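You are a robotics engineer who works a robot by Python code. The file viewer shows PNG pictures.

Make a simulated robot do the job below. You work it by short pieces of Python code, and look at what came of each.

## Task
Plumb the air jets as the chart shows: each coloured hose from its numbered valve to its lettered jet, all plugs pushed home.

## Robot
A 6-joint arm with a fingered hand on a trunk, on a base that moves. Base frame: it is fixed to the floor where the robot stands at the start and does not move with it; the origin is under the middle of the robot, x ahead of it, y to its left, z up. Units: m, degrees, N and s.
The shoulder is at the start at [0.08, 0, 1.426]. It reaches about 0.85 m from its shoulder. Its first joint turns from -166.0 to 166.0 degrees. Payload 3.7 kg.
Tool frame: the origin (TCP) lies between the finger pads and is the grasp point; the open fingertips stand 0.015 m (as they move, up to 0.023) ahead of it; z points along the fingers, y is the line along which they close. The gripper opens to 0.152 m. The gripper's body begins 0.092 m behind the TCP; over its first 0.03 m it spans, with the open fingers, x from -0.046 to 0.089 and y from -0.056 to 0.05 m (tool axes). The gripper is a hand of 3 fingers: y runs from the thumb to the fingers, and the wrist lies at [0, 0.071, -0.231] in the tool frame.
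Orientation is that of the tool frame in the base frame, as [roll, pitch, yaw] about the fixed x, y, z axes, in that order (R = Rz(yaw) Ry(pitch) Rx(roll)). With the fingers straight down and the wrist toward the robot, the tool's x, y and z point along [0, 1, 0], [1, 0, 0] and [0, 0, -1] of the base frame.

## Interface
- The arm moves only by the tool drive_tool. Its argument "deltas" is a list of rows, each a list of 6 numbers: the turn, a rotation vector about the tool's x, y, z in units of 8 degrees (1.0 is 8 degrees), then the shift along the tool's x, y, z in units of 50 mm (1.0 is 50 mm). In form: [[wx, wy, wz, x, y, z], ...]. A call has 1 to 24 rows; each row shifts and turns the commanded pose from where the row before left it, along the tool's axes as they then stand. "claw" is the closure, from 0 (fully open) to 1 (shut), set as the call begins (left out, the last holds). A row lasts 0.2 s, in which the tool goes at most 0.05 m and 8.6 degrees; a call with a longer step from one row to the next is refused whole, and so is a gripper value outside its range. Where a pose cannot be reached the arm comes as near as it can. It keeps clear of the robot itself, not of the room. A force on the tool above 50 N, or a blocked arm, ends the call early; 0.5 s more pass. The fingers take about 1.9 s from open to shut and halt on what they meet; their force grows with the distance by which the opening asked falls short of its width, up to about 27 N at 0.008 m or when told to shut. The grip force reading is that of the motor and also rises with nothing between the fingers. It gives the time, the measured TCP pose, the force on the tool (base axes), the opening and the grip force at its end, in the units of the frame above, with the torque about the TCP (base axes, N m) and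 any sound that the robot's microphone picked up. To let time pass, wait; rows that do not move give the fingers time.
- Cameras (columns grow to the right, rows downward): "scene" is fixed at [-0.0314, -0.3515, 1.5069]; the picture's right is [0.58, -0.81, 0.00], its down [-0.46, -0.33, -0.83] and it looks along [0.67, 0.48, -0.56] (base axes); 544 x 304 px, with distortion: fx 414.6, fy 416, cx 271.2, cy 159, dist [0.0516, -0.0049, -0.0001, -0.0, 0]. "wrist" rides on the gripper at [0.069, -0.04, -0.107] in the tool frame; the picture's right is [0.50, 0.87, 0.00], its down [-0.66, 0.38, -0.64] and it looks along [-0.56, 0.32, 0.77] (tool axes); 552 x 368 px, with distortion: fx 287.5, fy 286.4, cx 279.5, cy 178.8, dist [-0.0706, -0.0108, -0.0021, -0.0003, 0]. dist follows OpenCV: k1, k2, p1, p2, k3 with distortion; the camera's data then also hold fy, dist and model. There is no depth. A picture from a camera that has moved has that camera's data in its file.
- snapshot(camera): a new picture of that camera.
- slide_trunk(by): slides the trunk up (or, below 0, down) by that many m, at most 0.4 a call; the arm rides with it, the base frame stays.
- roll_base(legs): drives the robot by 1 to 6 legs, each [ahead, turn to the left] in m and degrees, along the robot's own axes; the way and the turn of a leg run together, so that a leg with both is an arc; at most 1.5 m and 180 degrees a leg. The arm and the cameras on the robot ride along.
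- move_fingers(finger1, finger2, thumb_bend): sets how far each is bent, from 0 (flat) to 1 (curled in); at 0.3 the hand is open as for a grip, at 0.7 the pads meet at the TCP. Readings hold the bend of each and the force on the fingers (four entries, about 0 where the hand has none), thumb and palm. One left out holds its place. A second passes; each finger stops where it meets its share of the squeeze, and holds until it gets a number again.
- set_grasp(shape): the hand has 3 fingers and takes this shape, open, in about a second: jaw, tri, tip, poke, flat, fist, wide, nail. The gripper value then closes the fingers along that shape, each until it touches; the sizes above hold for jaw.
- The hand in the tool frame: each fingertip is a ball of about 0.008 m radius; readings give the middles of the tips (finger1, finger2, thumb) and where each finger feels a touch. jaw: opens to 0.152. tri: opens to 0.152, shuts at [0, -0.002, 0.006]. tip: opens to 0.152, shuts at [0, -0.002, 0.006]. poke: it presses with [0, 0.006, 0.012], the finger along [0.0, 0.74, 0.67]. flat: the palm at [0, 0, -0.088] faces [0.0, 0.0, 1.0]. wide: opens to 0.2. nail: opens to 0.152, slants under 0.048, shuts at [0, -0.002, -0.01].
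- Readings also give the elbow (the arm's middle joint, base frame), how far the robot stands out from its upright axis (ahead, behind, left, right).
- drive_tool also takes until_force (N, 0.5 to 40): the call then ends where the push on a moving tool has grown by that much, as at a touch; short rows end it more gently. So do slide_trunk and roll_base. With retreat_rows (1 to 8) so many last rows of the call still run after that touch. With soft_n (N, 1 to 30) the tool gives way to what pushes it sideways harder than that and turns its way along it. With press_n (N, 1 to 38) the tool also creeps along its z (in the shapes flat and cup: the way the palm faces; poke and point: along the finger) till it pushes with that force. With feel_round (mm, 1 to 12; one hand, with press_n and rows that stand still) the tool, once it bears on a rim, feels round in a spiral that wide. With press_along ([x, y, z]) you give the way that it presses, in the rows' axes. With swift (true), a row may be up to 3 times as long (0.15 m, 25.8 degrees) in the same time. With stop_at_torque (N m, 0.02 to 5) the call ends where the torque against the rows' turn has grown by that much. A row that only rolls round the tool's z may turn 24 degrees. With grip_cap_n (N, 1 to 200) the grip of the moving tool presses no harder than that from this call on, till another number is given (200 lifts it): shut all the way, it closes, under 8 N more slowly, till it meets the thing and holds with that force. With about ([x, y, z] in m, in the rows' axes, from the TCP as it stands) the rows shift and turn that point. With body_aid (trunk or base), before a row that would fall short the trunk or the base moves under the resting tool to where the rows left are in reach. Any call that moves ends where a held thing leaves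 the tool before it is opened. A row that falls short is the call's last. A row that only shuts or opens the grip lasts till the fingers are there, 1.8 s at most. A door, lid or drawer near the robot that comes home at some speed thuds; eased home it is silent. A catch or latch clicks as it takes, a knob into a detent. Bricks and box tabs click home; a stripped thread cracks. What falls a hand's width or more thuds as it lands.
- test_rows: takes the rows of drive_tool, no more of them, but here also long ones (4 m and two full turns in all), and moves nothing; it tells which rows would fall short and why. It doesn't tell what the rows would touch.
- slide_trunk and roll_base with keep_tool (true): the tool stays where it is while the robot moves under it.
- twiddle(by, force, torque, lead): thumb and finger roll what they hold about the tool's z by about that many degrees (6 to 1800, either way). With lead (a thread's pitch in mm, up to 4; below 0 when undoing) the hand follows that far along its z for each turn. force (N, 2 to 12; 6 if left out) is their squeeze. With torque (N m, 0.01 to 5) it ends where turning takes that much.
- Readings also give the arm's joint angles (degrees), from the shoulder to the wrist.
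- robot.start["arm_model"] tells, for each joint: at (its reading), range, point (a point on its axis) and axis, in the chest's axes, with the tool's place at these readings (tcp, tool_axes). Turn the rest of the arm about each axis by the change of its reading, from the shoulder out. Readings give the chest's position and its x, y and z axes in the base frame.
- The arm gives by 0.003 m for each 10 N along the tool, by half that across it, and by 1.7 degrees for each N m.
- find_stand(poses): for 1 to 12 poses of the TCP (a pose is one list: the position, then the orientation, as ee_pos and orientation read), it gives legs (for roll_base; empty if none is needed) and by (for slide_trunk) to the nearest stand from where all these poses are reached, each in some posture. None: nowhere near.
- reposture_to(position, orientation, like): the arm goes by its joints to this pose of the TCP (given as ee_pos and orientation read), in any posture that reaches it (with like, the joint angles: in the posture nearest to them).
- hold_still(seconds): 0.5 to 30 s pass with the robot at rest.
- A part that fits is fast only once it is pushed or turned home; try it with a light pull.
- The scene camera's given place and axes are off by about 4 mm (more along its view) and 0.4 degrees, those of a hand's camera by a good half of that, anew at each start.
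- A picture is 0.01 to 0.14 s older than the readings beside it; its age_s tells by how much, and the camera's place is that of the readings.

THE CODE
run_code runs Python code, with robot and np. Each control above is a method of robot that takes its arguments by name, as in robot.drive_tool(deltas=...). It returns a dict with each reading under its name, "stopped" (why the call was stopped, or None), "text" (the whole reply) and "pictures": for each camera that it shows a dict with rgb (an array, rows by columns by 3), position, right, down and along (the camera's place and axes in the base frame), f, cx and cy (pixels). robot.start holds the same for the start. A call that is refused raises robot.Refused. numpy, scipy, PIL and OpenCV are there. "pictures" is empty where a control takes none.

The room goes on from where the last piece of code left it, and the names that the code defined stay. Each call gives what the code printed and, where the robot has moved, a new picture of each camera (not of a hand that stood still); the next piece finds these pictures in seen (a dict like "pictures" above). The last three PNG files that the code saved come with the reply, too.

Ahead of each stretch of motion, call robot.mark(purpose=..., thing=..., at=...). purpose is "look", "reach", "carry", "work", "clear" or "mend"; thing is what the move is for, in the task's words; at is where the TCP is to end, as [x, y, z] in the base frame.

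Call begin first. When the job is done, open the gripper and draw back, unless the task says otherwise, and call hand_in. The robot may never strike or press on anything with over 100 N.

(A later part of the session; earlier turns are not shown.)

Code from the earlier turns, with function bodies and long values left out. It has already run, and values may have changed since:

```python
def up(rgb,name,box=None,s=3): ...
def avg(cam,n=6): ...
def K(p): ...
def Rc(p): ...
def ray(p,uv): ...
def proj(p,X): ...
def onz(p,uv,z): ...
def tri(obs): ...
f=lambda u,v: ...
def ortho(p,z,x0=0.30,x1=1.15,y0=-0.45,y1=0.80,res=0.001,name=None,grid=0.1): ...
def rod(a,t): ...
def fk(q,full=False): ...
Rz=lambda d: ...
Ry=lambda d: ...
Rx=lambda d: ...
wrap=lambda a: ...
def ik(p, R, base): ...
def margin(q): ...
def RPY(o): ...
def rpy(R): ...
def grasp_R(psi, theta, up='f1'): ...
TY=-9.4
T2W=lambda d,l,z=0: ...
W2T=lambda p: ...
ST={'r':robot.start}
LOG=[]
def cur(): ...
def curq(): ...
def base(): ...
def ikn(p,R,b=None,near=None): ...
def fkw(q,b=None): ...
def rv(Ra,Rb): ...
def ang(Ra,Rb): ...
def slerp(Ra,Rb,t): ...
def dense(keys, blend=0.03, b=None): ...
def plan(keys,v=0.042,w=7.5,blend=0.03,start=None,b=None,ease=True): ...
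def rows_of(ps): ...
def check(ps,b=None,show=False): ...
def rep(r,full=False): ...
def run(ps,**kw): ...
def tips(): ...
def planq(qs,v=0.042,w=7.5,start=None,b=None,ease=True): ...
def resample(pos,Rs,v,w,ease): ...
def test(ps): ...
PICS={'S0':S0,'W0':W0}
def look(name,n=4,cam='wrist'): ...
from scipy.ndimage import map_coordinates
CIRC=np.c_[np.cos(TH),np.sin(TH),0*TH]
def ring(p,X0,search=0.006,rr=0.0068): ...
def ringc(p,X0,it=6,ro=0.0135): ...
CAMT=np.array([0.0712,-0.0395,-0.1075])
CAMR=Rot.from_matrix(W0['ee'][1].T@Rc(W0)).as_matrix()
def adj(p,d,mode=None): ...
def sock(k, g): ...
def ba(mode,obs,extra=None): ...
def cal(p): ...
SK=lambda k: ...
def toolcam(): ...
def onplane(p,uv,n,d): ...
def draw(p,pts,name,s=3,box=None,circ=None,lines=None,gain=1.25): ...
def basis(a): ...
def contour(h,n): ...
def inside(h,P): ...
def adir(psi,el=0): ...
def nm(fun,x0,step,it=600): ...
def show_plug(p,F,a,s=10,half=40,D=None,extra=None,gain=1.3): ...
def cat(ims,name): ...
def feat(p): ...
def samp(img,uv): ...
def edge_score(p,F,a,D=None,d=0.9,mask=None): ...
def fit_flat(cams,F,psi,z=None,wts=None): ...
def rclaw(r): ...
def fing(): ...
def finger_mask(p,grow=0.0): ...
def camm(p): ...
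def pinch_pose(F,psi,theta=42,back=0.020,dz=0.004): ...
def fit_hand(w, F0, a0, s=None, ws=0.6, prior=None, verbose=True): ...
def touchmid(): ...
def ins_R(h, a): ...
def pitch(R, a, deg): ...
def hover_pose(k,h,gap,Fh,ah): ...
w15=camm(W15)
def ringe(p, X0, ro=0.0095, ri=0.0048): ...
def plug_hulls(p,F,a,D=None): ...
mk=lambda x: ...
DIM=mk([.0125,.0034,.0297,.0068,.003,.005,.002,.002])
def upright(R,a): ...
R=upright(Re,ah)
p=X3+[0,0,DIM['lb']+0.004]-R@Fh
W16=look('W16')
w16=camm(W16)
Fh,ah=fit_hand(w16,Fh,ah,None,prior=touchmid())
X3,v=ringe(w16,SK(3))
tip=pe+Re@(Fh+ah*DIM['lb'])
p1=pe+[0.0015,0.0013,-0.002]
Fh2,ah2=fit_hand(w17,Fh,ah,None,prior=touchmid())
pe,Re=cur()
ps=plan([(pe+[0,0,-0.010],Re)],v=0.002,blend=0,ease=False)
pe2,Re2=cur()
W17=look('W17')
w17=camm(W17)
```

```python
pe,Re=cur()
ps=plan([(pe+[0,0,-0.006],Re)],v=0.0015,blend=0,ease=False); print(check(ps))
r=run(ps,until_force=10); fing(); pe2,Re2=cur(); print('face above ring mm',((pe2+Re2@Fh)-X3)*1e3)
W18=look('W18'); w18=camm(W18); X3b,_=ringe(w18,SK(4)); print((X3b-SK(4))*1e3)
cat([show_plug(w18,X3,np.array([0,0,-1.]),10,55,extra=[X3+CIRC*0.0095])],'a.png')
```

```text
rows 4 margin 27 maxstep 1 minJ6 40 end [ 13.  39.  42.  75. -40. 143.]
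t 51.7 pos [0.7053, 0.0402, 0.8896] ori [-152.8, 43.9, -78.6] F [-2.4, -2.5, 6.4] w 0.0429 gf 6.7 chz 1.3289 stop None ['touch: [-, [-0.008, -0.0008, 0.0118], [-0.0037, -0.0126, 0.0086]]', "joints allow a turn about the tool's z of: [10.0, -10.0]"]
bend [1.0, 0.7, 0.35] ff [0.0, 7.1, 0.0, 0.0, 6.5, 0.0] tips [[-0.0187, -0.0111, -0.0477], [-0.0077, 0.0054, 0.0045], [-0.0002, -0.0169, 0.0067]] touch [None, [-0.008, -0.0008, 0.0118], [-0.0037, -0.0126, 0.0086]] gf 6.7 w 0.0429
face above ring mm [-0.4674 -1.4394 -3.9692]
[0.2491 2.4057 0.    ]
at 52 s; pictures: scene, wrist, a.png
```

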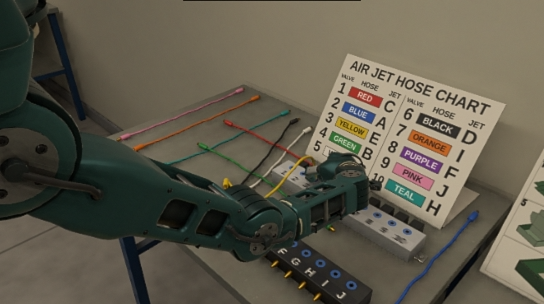

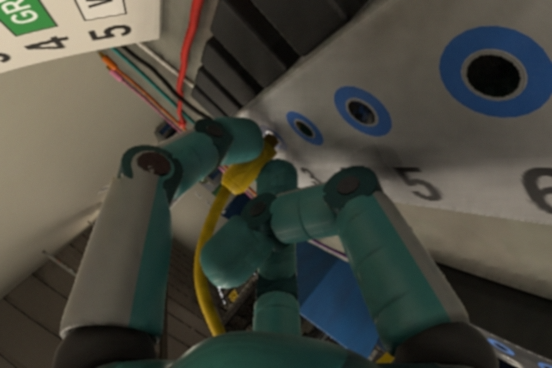

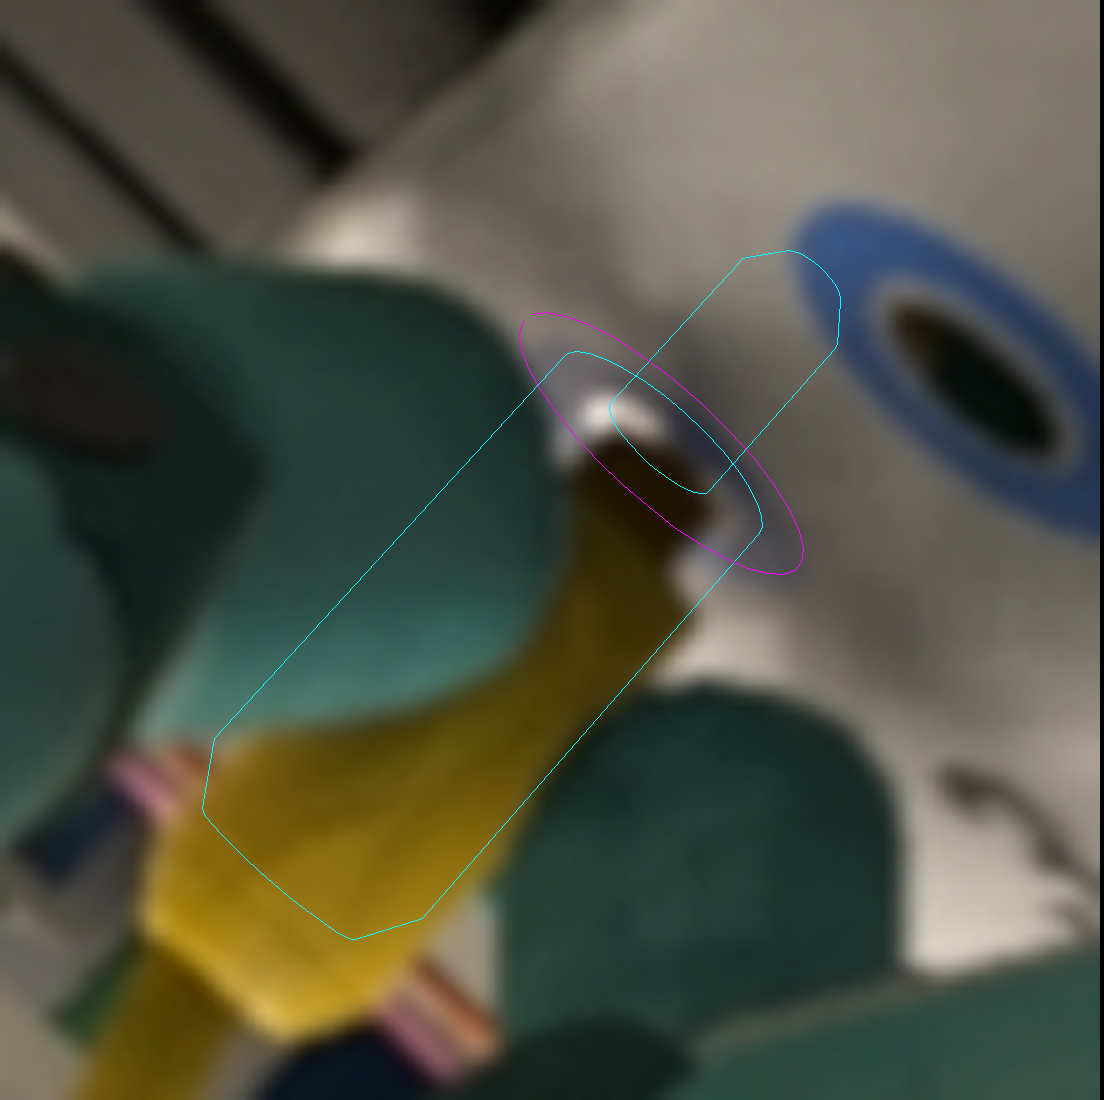

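```python
r=rep(robot.move_fingers(finger2=0.63)); fing()
W19=look('W19'); w19=camm(W19); ims=[show_plug(w19,X3+[0,0,0.005],np.array([0,0,-1.]),7,55,extra=[X3+CIRC*0.0095])]
pe,Re=cur(); NK=np.array([-0.0035,-0.007,0.007]); tgt=X3+[0,0,0.005+0.030+0.009]-Re@NK
side=Re@np.array([0.35,-0.94,0]); side[2]=0; side/=np.linalg.norm(side); print(tgt-pe,side)
ps=plan([(pe+side*0.002+[0,0,0.004],Re),(tgt+side*0.002-[0,0,0.004],Re),(tgt,Re)],v=0.008,blend=0.003,ease=False); r=run(ps); fing()
W20=look('W20'); w20=camm(W20); ims.append(show_plug(w20,X3+[0,0,0.005],np.array([0,0,-1.]),7,55,extra=[X3+CIRC*0.0095])); cat(ims,'a.png')
```

```text
t 52.6 pos [0.7059, 0.0406, 0.8852] ori [-153.2, 43.7, -79.1] F [-0.2, -2.0, 1.0] w 0.0438 gf 1.5 chz 1.3282 stop None ['mean force: [0.59, -2.62, 1.93]', 'touch: [-, -, [-0.0037, -0.014, 0.0082]]']
bend [1.0, 0.63, 0.34] ff [0.1, 0.0, 0.1, 0.0, 2.6, 0.1] tips [[-0.0187, -0.0111, -0.0477], [-0.0201, 0.0108, 0.0054], [0.0004, -0.0183, 0.0083]] touch [None, None, [-0.0037, -0.014, 0.0082]] gf 1.5 w 0.0438
[0.0019 0.0041 0.0341] [ 0.9262 -0.377   0.    ]
t 54.0 pos [0.7063, 0.0456, 0.921] ori [-153.3, 43.7, -78.9] F [-1.0, -0.3, -0.5] w 0.0433 gf 0.0 chz 1.3288 stop None ["joints allow a turn about the tool's z of: [0.0, -30.0]"]
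bend [1.0, 0.63, 0.34] ff [0.1, 0.1, 0.0, 0.0, 0.1, 0.1] tips [[-0.0187, -0.0111, -0.0477], [-0.0201, 0.0114, 0.0049], [-0.0001, -0.0167, 0.0076]] touch None gf 0.0 w 0.0433
at 54 s; pictures: scene, wrist, a.png
```

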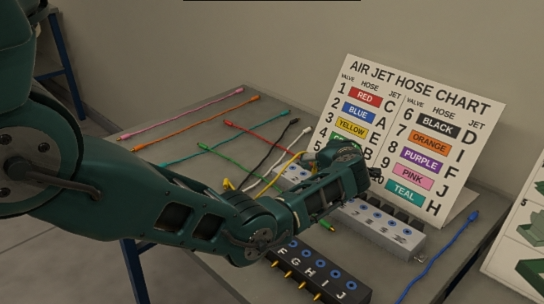

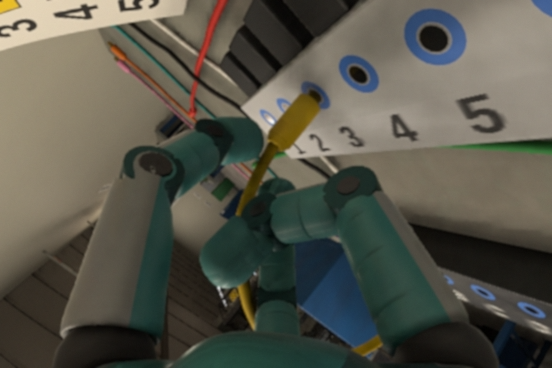

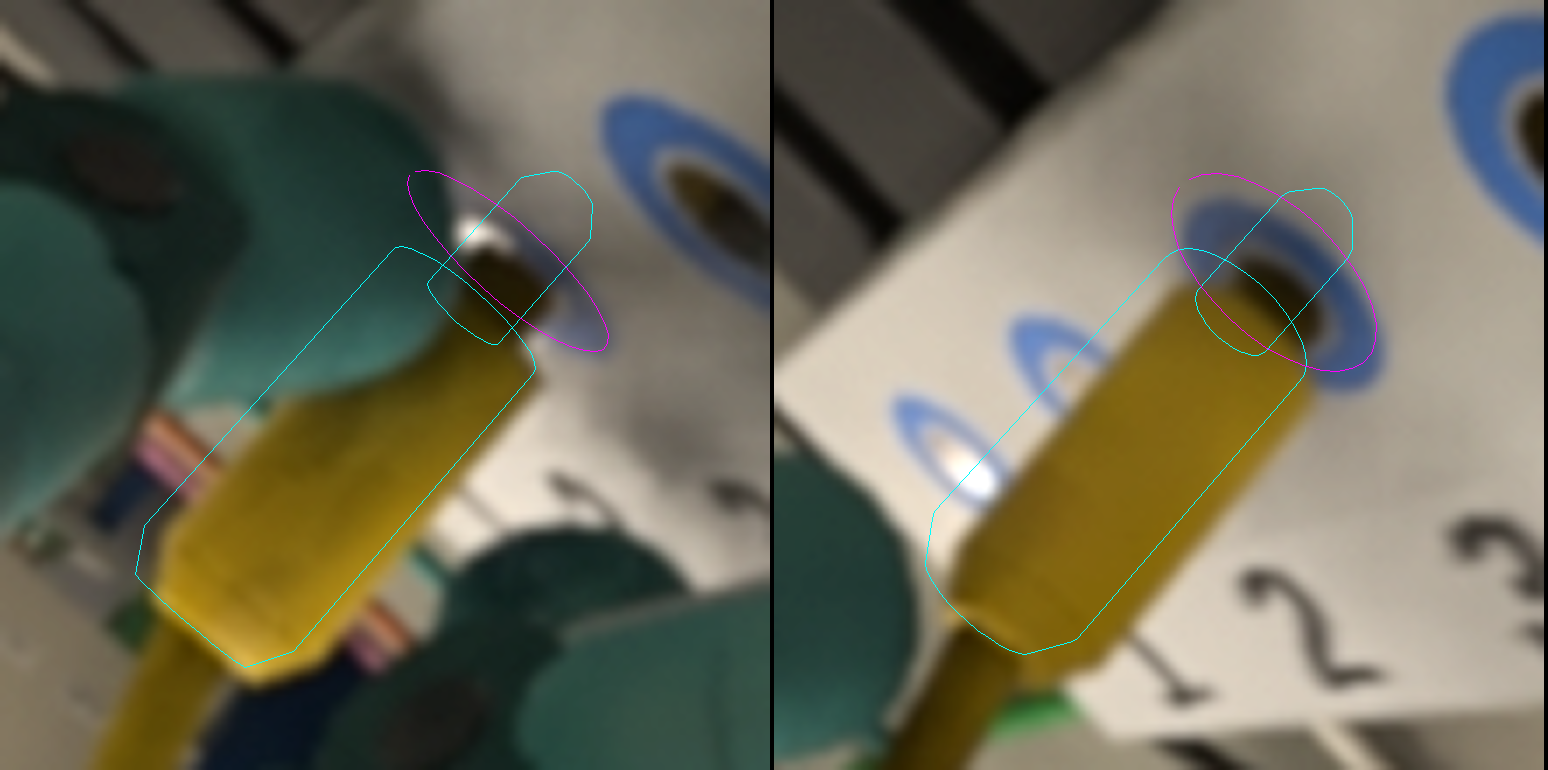

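```python
r=rep(robot.move_fingers(finger2=0.76)); fing()
W21=look('W21'); w21=camm(W21); ims=[show_plug(w21,X3+[0,0,0.005],np.array([0,0,-1.]),6,65,extra=[X3+CIRC*0.0095])]
pe,Re=cur()
r=run(plan([(pe+[0,0,-0.014],Re)],v=0.002,ease=False),until_force=18); fing()
W22=look('W22'); w22=camm(W22); ims.append(show_plug(w22,X3+[0,0,0.005],np.array([0,0,-1.]),6,65,extra=[X3+CIRC*0.0095])); cat(ims,'a.png')
```

```text
t 54.9 pos [0.7063, 0.0458, 0.9215] ori [-153.3, 43.8, -78.9] F [-0.7, 1.0, 0.6] w 0.0434 gf 0.0 chz 1.3288 stop None ['mean force: [-0.28, 0.1, 0.31]']
bend [1.0, 0.73, 0.34] ff [0.0, 0.1, 0.1, 0.0, 0.0, 0.1] tips [[-0.0187, -0.0111, -0.0477], [-0.0029, 0.0018, 0.0006], [-0.0001, -0.0167, 0.0076]] touch None gf 0.0 w 0.0434
t 57.0 pos [0.7052, 0.0492, 0.9134] ori [-152.5, 44.1, -78.0] F [-4.7, 4.7, 14.1] w 0.0441 gf 7.3 chz 1.3285 stop None ['touch: [-, [0.0002, -0.0039, 0.0079], [0.0032, -0.0126, 0.0076]]', "joints allow a turn about the tool's z of: [10.0, -30.0]"]
bend [1.0, 0.75, 0.34] ff [0.1, 13.4, 0.0, 0.1, 1.8, 0.1] tips [[-0.0187, -0.0111, -0.0477], [-0.0004, 0.0008, -0.0004], [-0.0001, -0.019, 0.0075]] touch [None, [0.0002, -0.0039, 0.0079], [0.0032, -0.0126, 0.0076]] gf 7.3 w 0.0441
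at 57 s; pictures: scene, wrist, a.png
```

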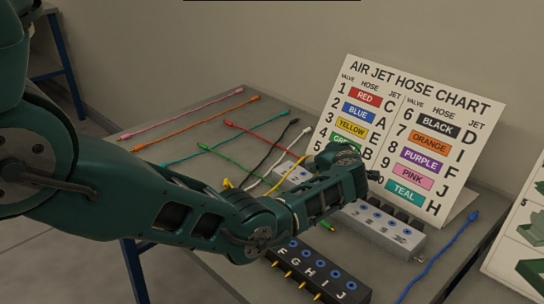

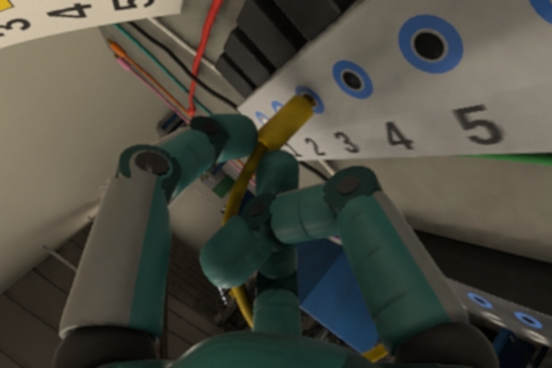

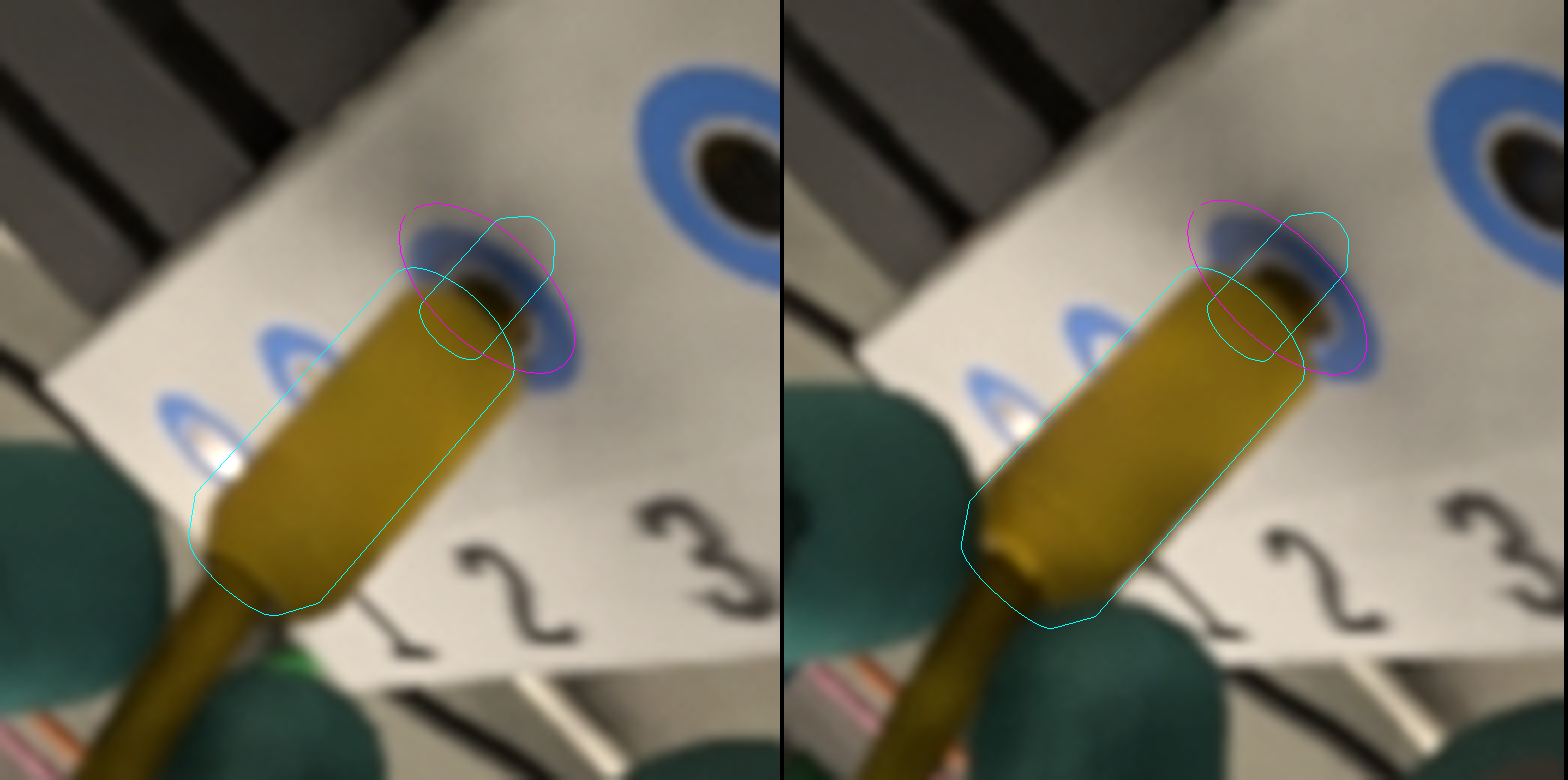

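```python
pe,Re=cur(); R=W20['ee'][1]
r=run(plan([(np.array([0.7055,0.046,0.924]),R)],v=0.008,ease=False)); fing()
r=rep(robot.move_fingers(finger2=0.71)); fing()
r=run(plan([(np.array([0.7055,0.0425,0.919]),R)],v=0.003,ease=False)); fing()
W23=look('W23'); w23=camm(W23); X4,_=ringe(w23,SK(4)); X3c=SK(3)+X4-SK(4); print((X4-SK(4))*1e3)
cat([show_plug(w23,X3c+[0,0,0.005],np.array([0,0,-1.]),8,65,extra=[X3c+CIRC*0.0095])],'a.png'); print(tips()[1]-X3c)
```

```text
t 57.9 pos [0.7054, 0.0473, 0.9163] ori [-154.4, 43.3, -79.4] F [-1.1, 4.3, 1.1] w 0.0447 gf 2.1 chz 1.3295 stop None ['touch: [-, [0.0011, -0.0061, 0.0083], [0.0029, -0.0133, 0.0105]]', "joints allow a turn about the tool's z of: [0.0, -30.0]"]
bend [1.0, 0.75, 0.34] ff [0.0, 4.0, 0.1, 0.0, 0.7, 0.1] tips [[-0.0187, -0.0111, -0.0477], [-0.0002, -0.0003, 0.0003], [-0.0004, -0.0194, 0.008]] touch [None, [0.0011, -0.0061, 0.0083], [0.0029, -0.0133, 0.0105]] gf 2.1 w 0.0447
t 59.2 pos [0.7073, 0.0434, 0.9158] ori [-154.5, 43.1, -79.9] F [-1.2, -0.4, -1.2] w 0.0446 gf 0.4 chz 1.3291 stop None ['mean force: [-0.61, 0.71, 0.37]']
bend [1.0, 0.72, 0.34] ff [0.0, 0.3, 0.0, 0.0, 0.0, 0.0] tips [[-0.0187, -0.0111, -0.0477], [-0.0043, 0.003, 0.0027], [-0.0004, -0.0194, 0.008]] touch None gf 0.4 w 0.0446
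t 60.1 pos [0.7046, 0.0428, 0.92] ori [-153.0, 44.1, -78.5] F [-0.3, -0.4, -0.2] w 0.0446 gf 0.2 chz 1.3291 stop None ["joints allow a turn about the tool's z of: [10.0, -30.0]"]
bend [1.0, 0.71, 0.34] ff [0.0, 0.0, 0.0, 0.0, 0.0, 0.0] tips [[-0.0187, -0.0111, -0.0477], [-0.005, 0.0032, 0.0042], [-0.0004, -0.0194, 0.008]] touch None gf 0.2 w 0.0446
[-0.552   3.5076  0.    ]
[[-0.0173 -0.0329  0.0917]
 [-0.012  -0.0045  0.0443]
 [ 0.011  -0.008   0.046 ]]
at 60 s; pictures: scene, wrist, a.png
```

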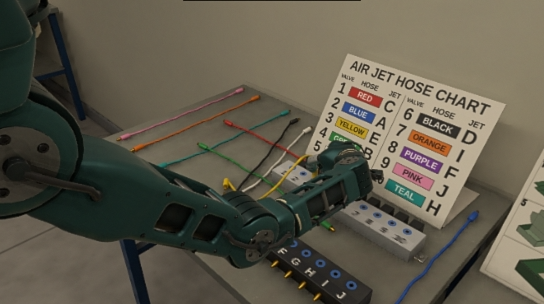

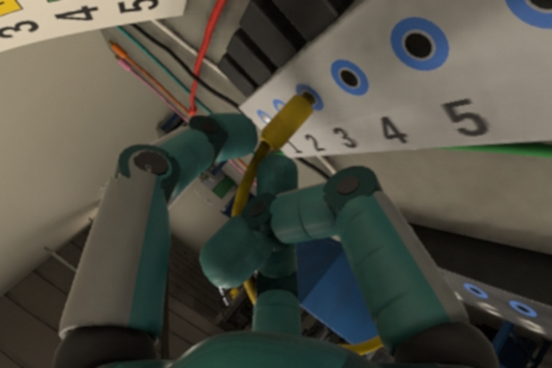

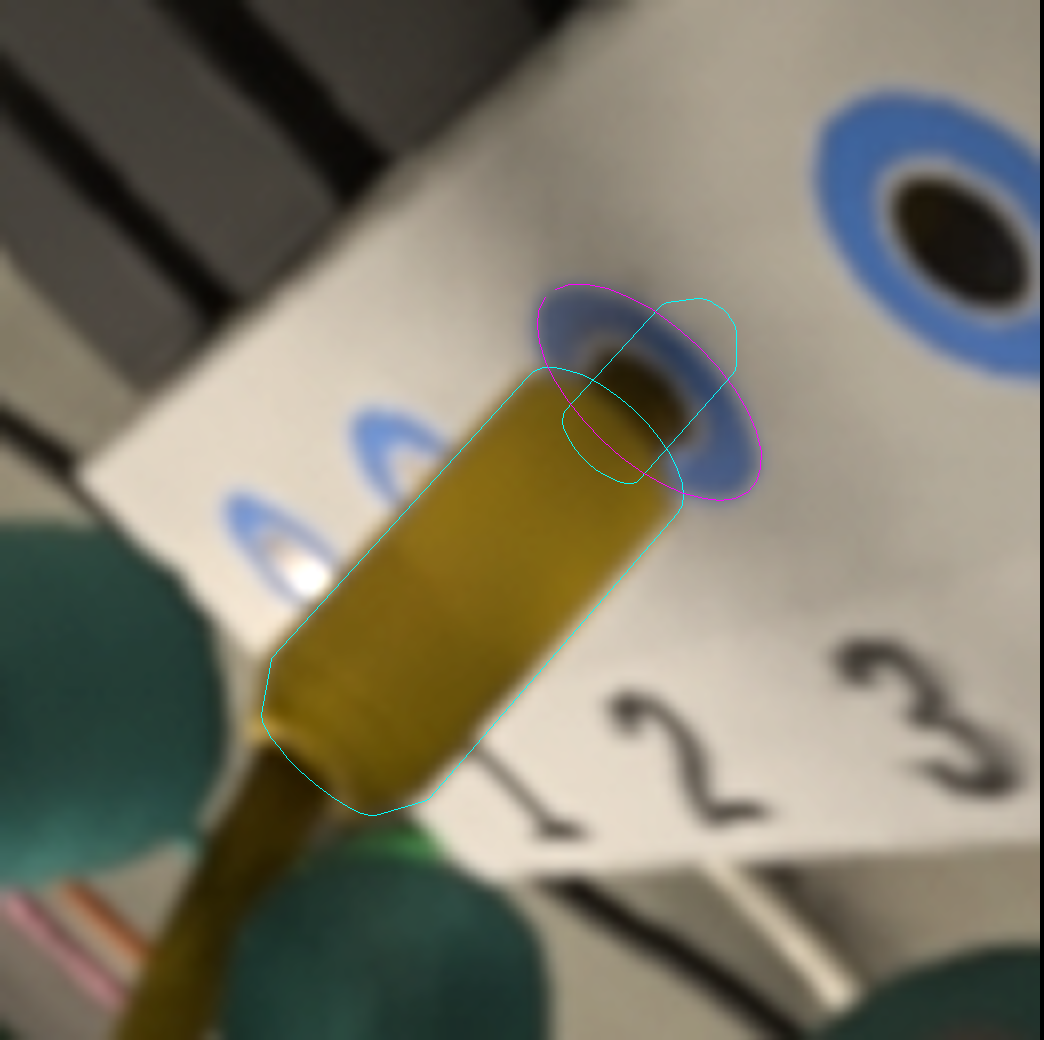

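```python
def ring_edges(p,X,ro=0.0095,ri=0.0048):
    if 'bl' not in p:
        img=p['rgb'].astype(float)+10; p['bl']=(np.log(img[...,2])-np.log(img[...,0])).astype(np.float32)[...,None]
    v=0; mask=p.get('mask')
    for r,sg in((ro,1),(ri,-0.6)):
        P=proj(p,X+CIRC*r); T=np.roll(P,-1,0)-np.roll(P,1,0); N=np.c_[T[:,1],-T[:,0]]; N/=np.linalg.norm(N,axis=1)[:,None]
        N*=np.sign(((P-P.mean(0))*N).sum(1))[:,None]
        g=(samp(p['bl'],P-N*0.9)-samp(p['bl'],P+N*0.9)).ravel()*sg
        if mask is not None: g=g*map_coordinates(mask,[P[:,1],P[:,0]],order=1,mode='constant')
        v+=np.clip(g,-0.05,0.8).mean()
    return v
def row_offset(p,ks):
    # shift of the socket row (3D) as this picture sees it
    sc=lambda x:-sum(ring_edges(p,SK(k)+x) for k in ks)
    gs=[np.array([a,b,c]) for a in np.arange(-.004,.0041,.002) for b in np.arange(-.004,.0041,.002) for c in np.arange(-.004,.0041,.002)]
    gs.sort(key=sc); res=[nm(sc,g,[.0008]*3,250) for g in gs[:3]]; x,v=min(res,key=lambda t:t[1]); return x,-v
for n in ['W15','W16','W17','W18','W19','W20','W21','W22','W23']:
    p=PICS[n]; c=camm(p); x,v=row_offset(c,[3,4,5,6]); d=p['position']-(p['ee'][0]+p['ee'][1]@CAMT)
    print(n,'row offset',np.round(x*1e3,1),round(v,2),'reported cam - ee cam',np.round(d*1e3,1),'rot',np.round(np.degrees(rv(p['ee'][1]@CAMR,Rc(p))),2))
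```

```text
W15 row offset [ 0.8  1.9 -1.4] 1.57 reported cam - ee cam [-0.1  3.1  2.5] rot [0.07 0.13 0.16]
W16 row offset [ 1.2  1.8 -0.8] 1.49 reported cam - ee cam [1.5 2.9 0.7] rot [0.03 0.1  0.12]
W17 row offset [ 0.1  2.1 -0.1] 1.52 reported cam - ee cam [1.5 1.6 1.1] rot [0.01 0.1  0.16]
W18 row offset [ 0.2  2.2 -0.1] 1.48 reported cam - ee cam [1.4 1.9 1.4] rot [-0.13  0.15  0.01]
W19 row offset [ 0.   1.9 -0.6] 1.43 reported cam - ee cam [0.5 1.7 2. ] rot [-0.17  0.23  0.1 ]
W20 row offset [-0.5  1.   0.3] 1.42 reported cam - ee cam [4.  1.8 1. ] rot [-0.04  0.13  0.13]
W21 row offset [-0.5  1.   0.3] 1.35 reported cam - ee cam [4.  1.9 1.2] rot [-0.02  0.18  0.06]
W22 row offset [-0.4  2.5 -1.7] 1.36 reported cam - ee cam [1.7 2.2 0.8] rot [-0.05 -0.    0.02]
W23 row offset [-0.6  3.7 -0.3] 1.49 reported cam - ee cam [ 2.1  2.3 -0.1] rot [-0.15  0.07  0.06]
at 60 s; pictures: none, as the robot has not moved
```

```python
ST['cmd']=cur()
def run(ps,**kw):
    # ps starts at the commanded pose; keeps track of where the command ends
    nr=len(ps)-1; nc=int(np.ceil(nr/24)); per=int(np.ceil(nr/nc))
    for i in range(0,nr,per):
        seg=ps[i:i+per+1]; rows=[[float(x) for x in r] for r in rows_of(seg)]
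        r=rep(robot.drive_tool(deltas=rows,**kw)); kw.pop('claw',None); ST['cmd']=seg[-1]
        if r['stopped']:
            pe,Re=cur(); best=None
            for a,b in zip(seg[:-1],seg[1:]):
                d=b[0]-a[0]; t=np.clip((pe-a[0])@d/(d@d+1e-12),0,1); q=a[0]+d*t
                if best is None or np.linalg.norm(q-pe)<best[0]: best=(np.linalg.norm(q-pe),q,slerp(a[1],b[1],t))
            ST['cmd']=best[1:]; break
    return r
def rep(r,full=False):
    ST['r']=r; LOG.append({k:v for k,v in r.items() if k!='pictures'})
    if full: print(r['text'])
    else:
        extra=[l for l in r['text'].split('\n') if l.split(':')[0] not in robot.start and not l.startswith(('touch','joints allow','stopped in'))]
        print('t',r['time_s'],'pos',r['ee_pos'],'ori',r['orientation'],'F',r['force'],'ff',[r['finger forces'][i] for i in (0,1,4,5)],'chz',r['chest position'][2],'stop',(r['stopped'] or '')[:60],extra)
    return r
def rel(ds,v=0.003,blend=0.0,**kw):
    p,R=ST['cmd']; return run(plan([(p+np.array(d,float),R) for d in ds],v=v,blend=blend,ease=False,start=(p,R)),**kw)
r=rel([[0,0.003,-0.001],[0,0.003,-0.016]],v=0.002,until_force=10); fing(); print(ST['cmd'][0])
def view_sock(name,k,ks,gap=0.005,s=8,half=65):
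    c=camm(look(name)); x,v=row_offset(c,ks); X=SK(k)+x; print('row off',np.round(x*1e3,1),round(v,2))
    cat([show_plug(c,X+[0,0,gap],np.array([0,0,-1.]),s,half,extra=[X+CIRC*0.0095])],'a.png'); return c,X
c,X=view_sock('W24',3,[3,4,5,6]); print(tips()[1]-X)
```

```text
t 62.4 pos [0.7046, 0.0447, 0.9041] ori [-152.8, 44.3, -78.3] F [-1.5, -0.7, 4.8] ff [0.0, 4.1, 2.8, 0.1] chz 1.329 stop  []
bend [1.0, 0.71, 0.33] ff [0.0, 4.1, 0.0, 0.0, 2.8, 0.1] tips [[-0.0187, -0.0111, -0.0477], [-0.0059, 0.0033, 0.0048], [0.0, -0.0216, 0.0084]] touch [None, [-0.0051, -0.0022, 0.0084], [-0.0033, -0.0163, 0.0088]] gf 3.5 w 0.0461
[0.7046 0.0458 0.904 ]
row off [-0.4  1.6 -0.3] 1.46
[[-0.0175 -0.0293  0.076 ]
 [-0.0122  0.0004  0.0289]
 [ 0.0131 -0.0045  0.0306]]
at 62 s; pictures: scene, wrist, a.png
```

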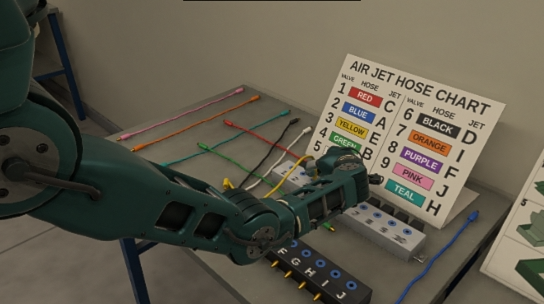

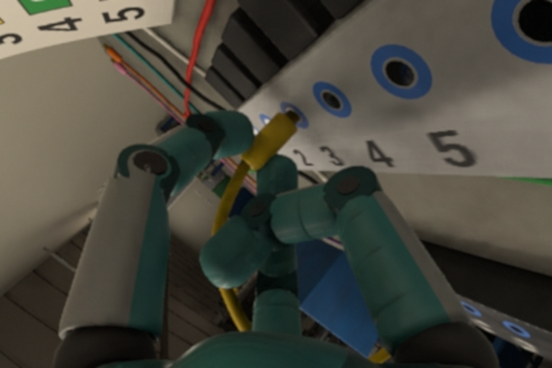

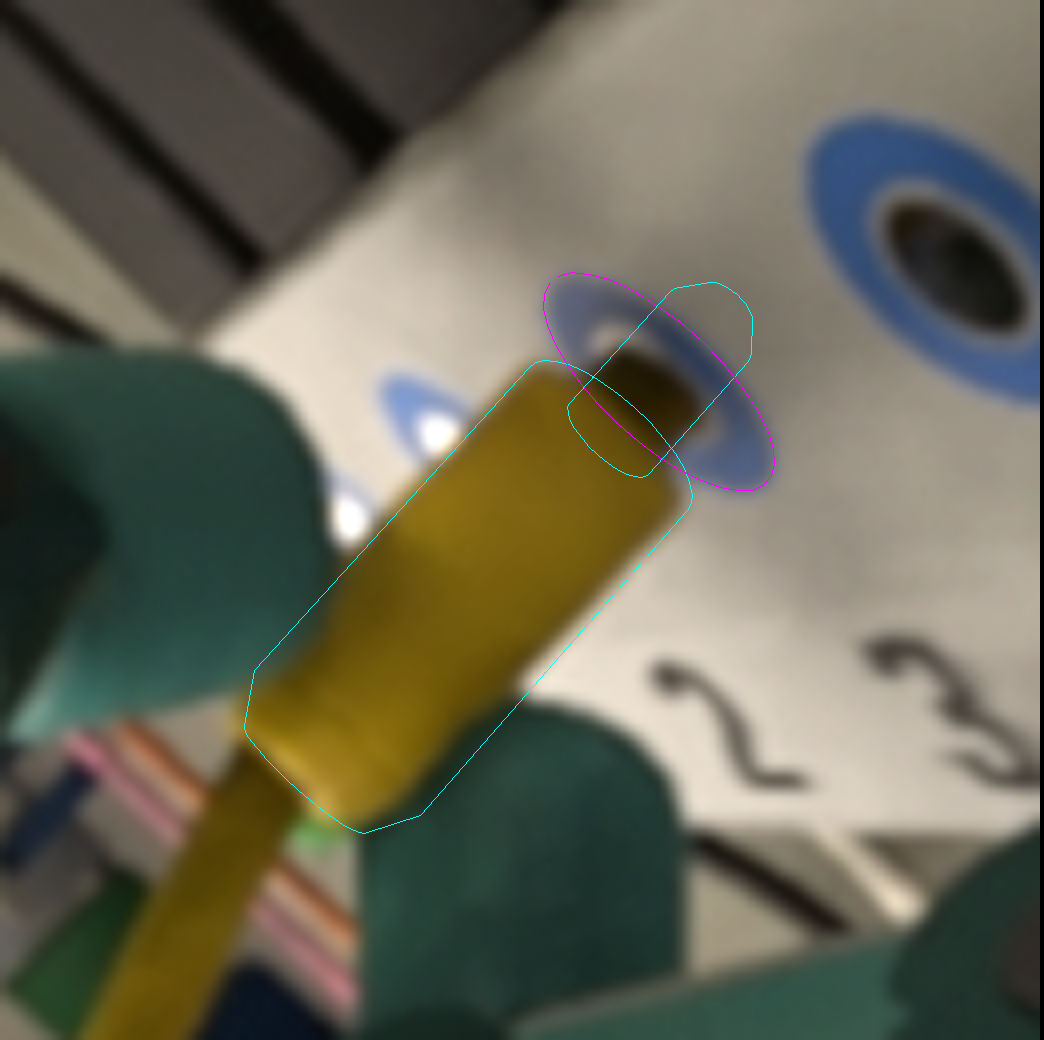

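```python
r=rep(robot.move_fingers(thumb_bend=0.72)); fing()
r=rep(robot.hold_still(seconds=0.7)); fing()
c,X=view_sock('W25',3,[3,4,5,6],s=6,half=90); print(tips()[1]-X)
```

```text
t 63.7 pos [0.7039, 0.0435, 0.9024] ori [-152.7, 44.2, -78.1] F [-3.6, -2.2, 2.0] ff [0.0, 3.5, 0.1, 0.1] chz 1.3291 stop  ['mean force: [-1.79, -0.41, 1.34]']
bend [1.0, 0.71, 0.34] ff [0.0, 3.5, 0.0, 0.1, 0.1, 0.1] tips [[-0.0187, -0.0111, -0.0477], [-0.0051, 0.0028, 0.006], [-0.0002, -0.0354, 0.0094]] touch [None, [-0.0042, -0.0033, 0.0088], None] gf 1.9 w 0.0496
t 64.4 pos [0.7044, 0.045, 0.9015] ori [-153.1, 44.2, -78.5] F [-0.8, 0.5, -0.3] ff [0.0, 0.5, 0.1, 0.0] chz 1.3286 stop  ['mean force: [-1.83, -0.25, 0.48]']
bend [1.0, 0.71, 0.34] ff [0.0, 0.5, 0.0, 0.0, 0.1, 0.0] tips [[-0.0187, -0.0111, -0.0477], [-0.0081, 0.0051, 0.0026], [-0.0002, -0.0354, 0.0094]] touch [None, [-0.0072, -0.0036, 0.0062], None] gf 0.4 w 0.0496
row off [-1.1  1.6 -0.9] 1.43
[[-0.0169 -0.0289  0.074 ]
 [-0.0145  0.0009  0.0292]
 [ 0.0268 -0.0052  0.0325]]
at 64 s; pictures: scene, wrist, a.png
```

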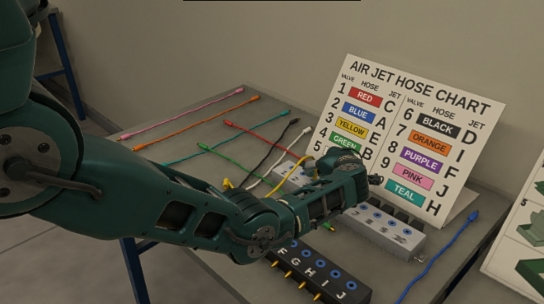

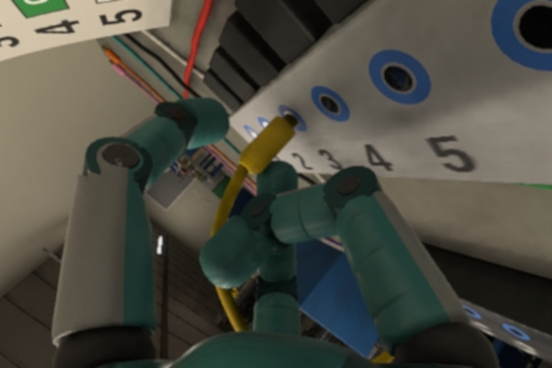

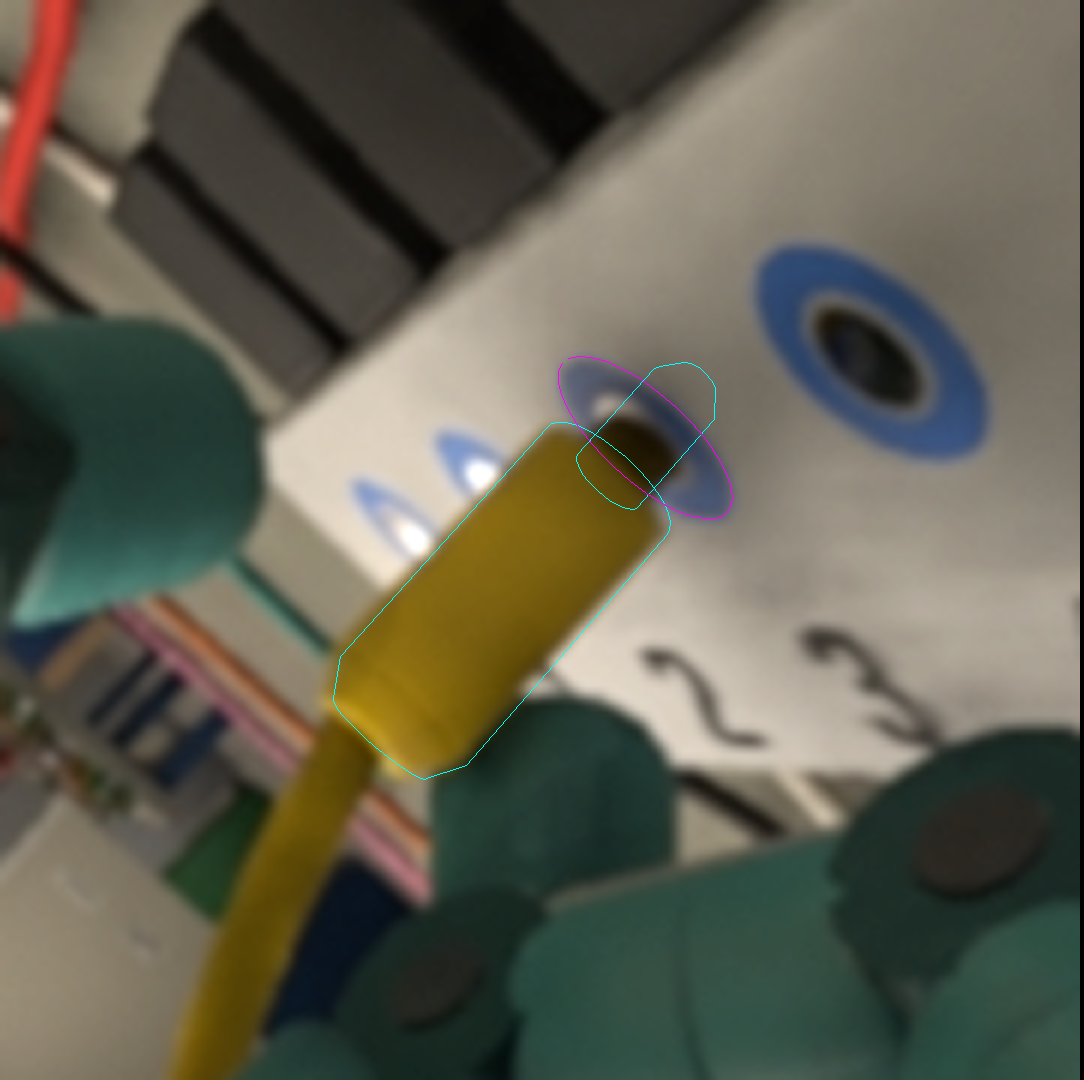

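```python
r=rep(robot.move_fingers(finger2=0.70,thumb_bend=0.72)); fing()
c,X=view_sock('W26',3,[3,4,5,6],s=6,half=90); print(tips()[1]-X)
```

```text
t 65.8 pos [0.7103, 0.042, 0.9047] ori [-152.6, 43.8, -78.8] F [8.2, -2.1, 4.1] ff [0.1, 9.4, 17.3, 0.0] chz 1.3285 stop  ['mean force: [3.11, -1.2, 1.33]']
bend [1.0, 0.64, 0.7] ff [0.1, 9.4, 0.1, 0.1, 17.3, 0.0] tips [[-0.0187, -0.0111, -0.0477], [-0.0156, 0.0109, 0.0077], [0.0008, -0.0087, 0.0051]] touch [None, [-0.0121, 0.0057, 0.0095], [-0.0021, -0.0046, 0.0057]] gf 13.4 w 0.0403
row off [-0.5  1.1 -1.2] 1.52
[[-0.0121 -0.0311  0.0776]
 [-0.0138  0.0081  0.0327]
 [ 0.0059 -0.008   0.0295]]
at 66 s; pictures: scene, wrist, a.png
```

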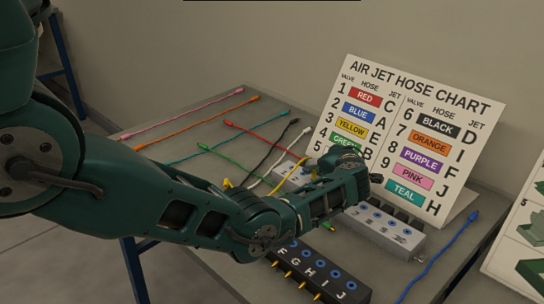

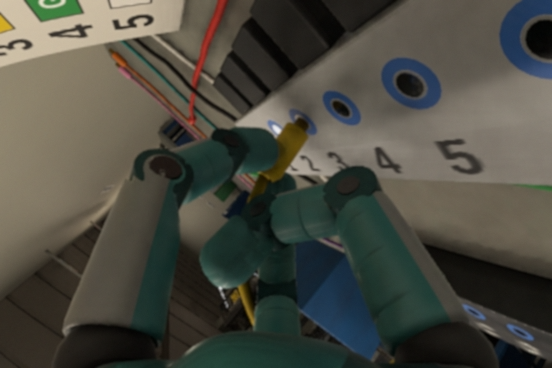

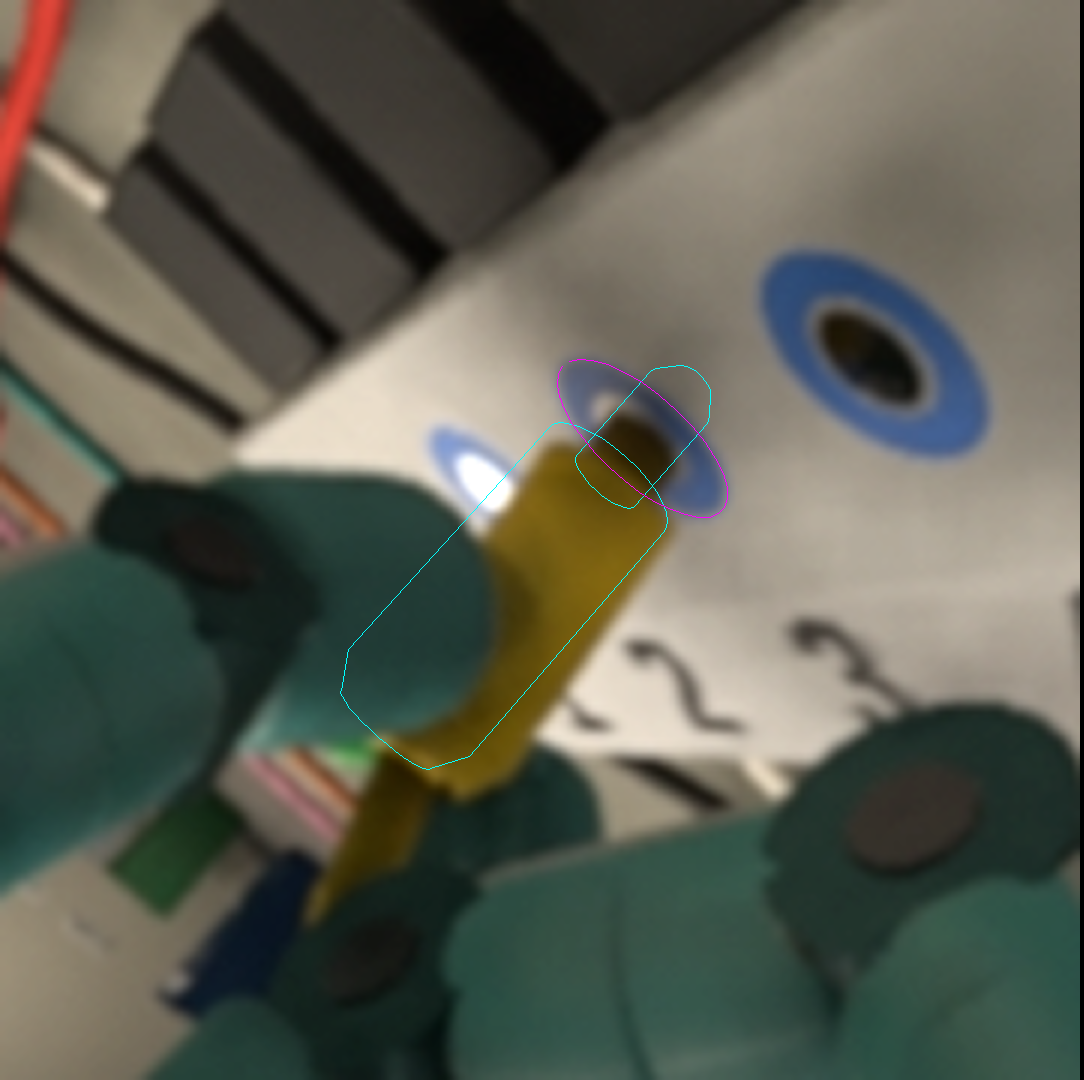

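```python
r=rel([[0.008,-0.004,0.002]],v=0.004); fing()
r=rep(robot.hold_still(seconds=0.5)); fing()
c,X=view_sock('W27',3,[3,4,5,6],s=6,half=90); print(tips()[1]-X)
```

```text
t 66.7 pos [0.7163, 0.0432, 0.9067] ori [-152.8, 44.0, -78.6] F [8.0, 2.0, 2.7] ff [0.0, 7.7, 12.8, 0.0] chz 1.3296 stop  []
bend [1.0, 0.62, 0.74] ff [0.0, 7.7, 0.0, 0.0, 12.8, 0.0] tips [[-0.0187, -0.0111, -0.0477], [-0.0183, 0.0113, 0.0106], [-0.0004, -0.0033, 0.0027]] touch [None, [-0.0131, 0.0078, 0.0072], [-0.0041, 0.0018, 0.004]] gf 9.9 w 0.0393
t 67.2 pos [0.7166, 0.0431, 0.9067] ori [-152.8, 44.0, -78.7] F [7.4, 1.6, 2.2] ff [0.0, 7.7, 12.6, 0.1] chz 1.3296 stop  ['mean force: [6.92, 2.37, 2.46]']
bend [1.0, 0.62, 0.74] ff [0.0, 7.7, 0.1, 0.0, 12.6, 0.1] tips [[-0.0187, -0.0111, -0.0477], [-0.0183, 0.0113, 0.0106], [-0.0004, -0.0033, 0.0027]] touch [None, [-0.0122, 0.0076, 0.0086], [-0.0025, 0.0013, 0.0041]] gf 10.0 w 0.0393
row off [ 0.4  2.3 -0. ] 1.5
[[-0.0065 -0.0314  0.0784]
 [-0.0083  0.012   0.0335]
 [ 0.0053 -0.0082  0.0309]]
at 67 s; pictures: scene, wrist, a.png
```

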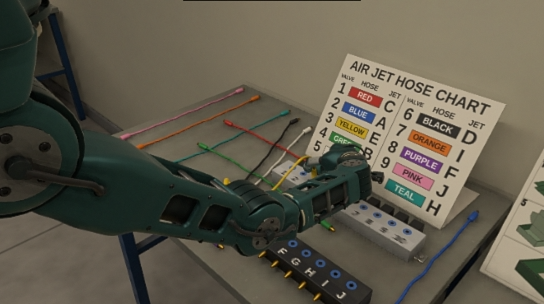

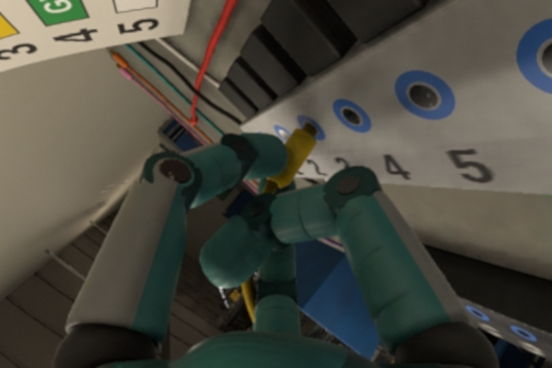

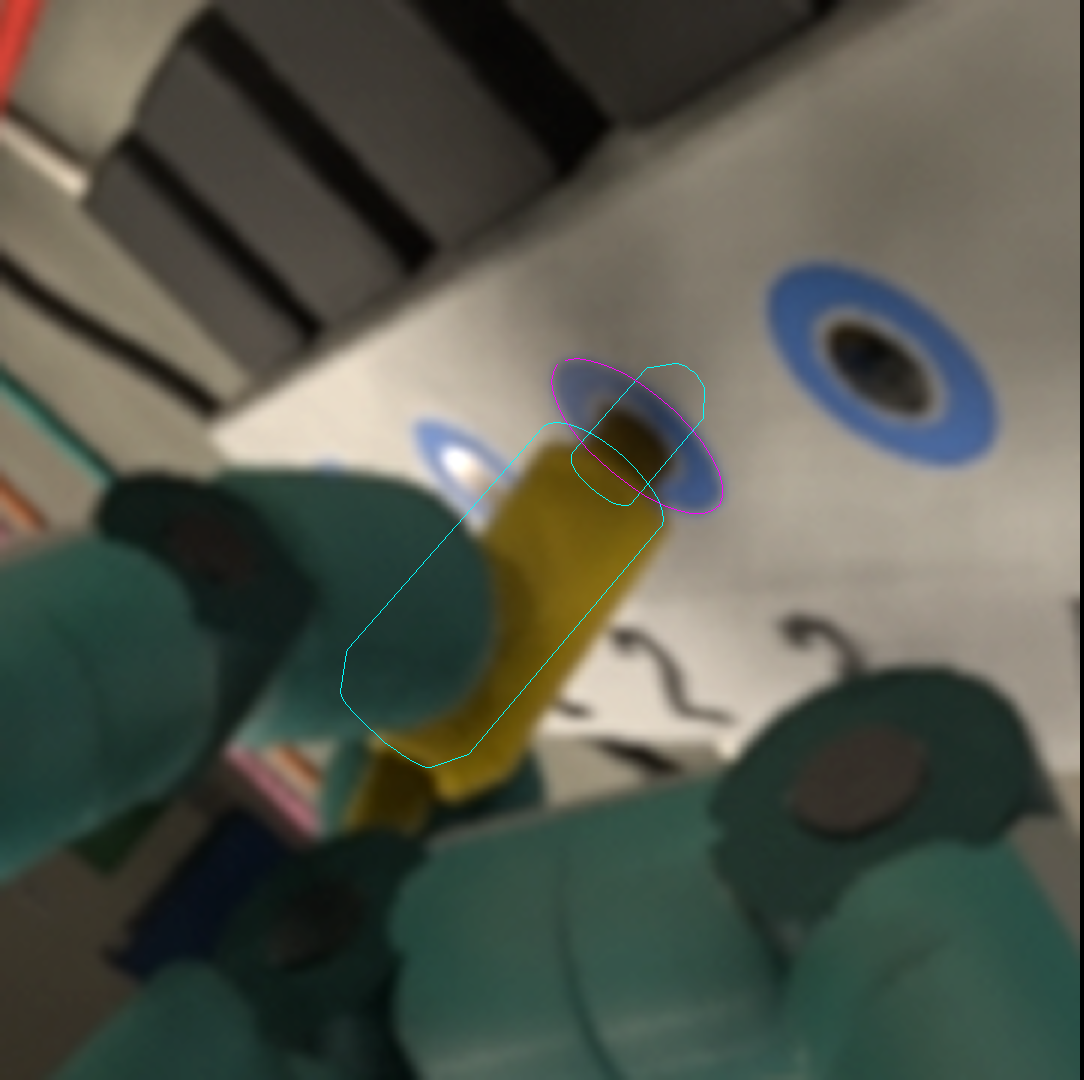

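```python
robot.mark(purpose='mend',thing='yellow plug in valve 3',at=list(map(float,SK(3)+[0,0,0.035])))
r=rep(robot.move_fingers(finger2=0.57,thumb_bend=0.58)); fing()
def vert_R(az,fn=30):
    # fingers straight down, finger1 toward table azimuth az
    u=adir(az+TY); z=np.array([0,0,-1.]); return np.array([u,np.cross(z,u),z]).T@Rz(-fn)
Rv=vert_R(-88); p0,R0c=ST['cmd']; back=adir(-108+TY)
p1=p0+back*0.035+[0,0,0.012]; p2=SK(3)+back*0.045+[0,0,0.06]
ps=plan([(p1,R0c),(p2,Rv)],v=0.02,w=7,start=ST['cmd']); print(check(ps)); print(test(ps)); print(ikn(SK(3)+[0,0,0.025],Rv))
```

```text
t 68.5 pos [0.712, 0.0418, 0.9045] ori [-153.1, 43.9, -78.9] F [1.0, 0.7, 0.2] ff [0.1, 0.0, 0.0, 0.1] chz 1.3294 stop  ['mean force: [1.72, 0.32, 0.32]']
bend [1.0, 0.56, 0.59] ff [0.1, 0.0, 0.0, 0.0, 0.0, 0.1] tips [[-0.0187, -0.0111, -0.0477], [-0.0297, 0.0166, 0.0066], [0.0, -0.0265, 0.0012]] touch None gf 0.3 w 0.0395
rows 11 margin 14 maxstep 8 minJ6 41 end [  2.  51.  52.  17. -67. 154.]
every row is in reach
fingertips at the last pose, as now bent (base frame): [[0.698, 0.032, 0.982], [0.668, 0.032, 0.927], [0.719, 0.02, 0.933]]
[ -2.3574  59.8827  25.2002  17.3677 -48.2133 152.4499]
at 68 s; pictures: scene, wrist
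```

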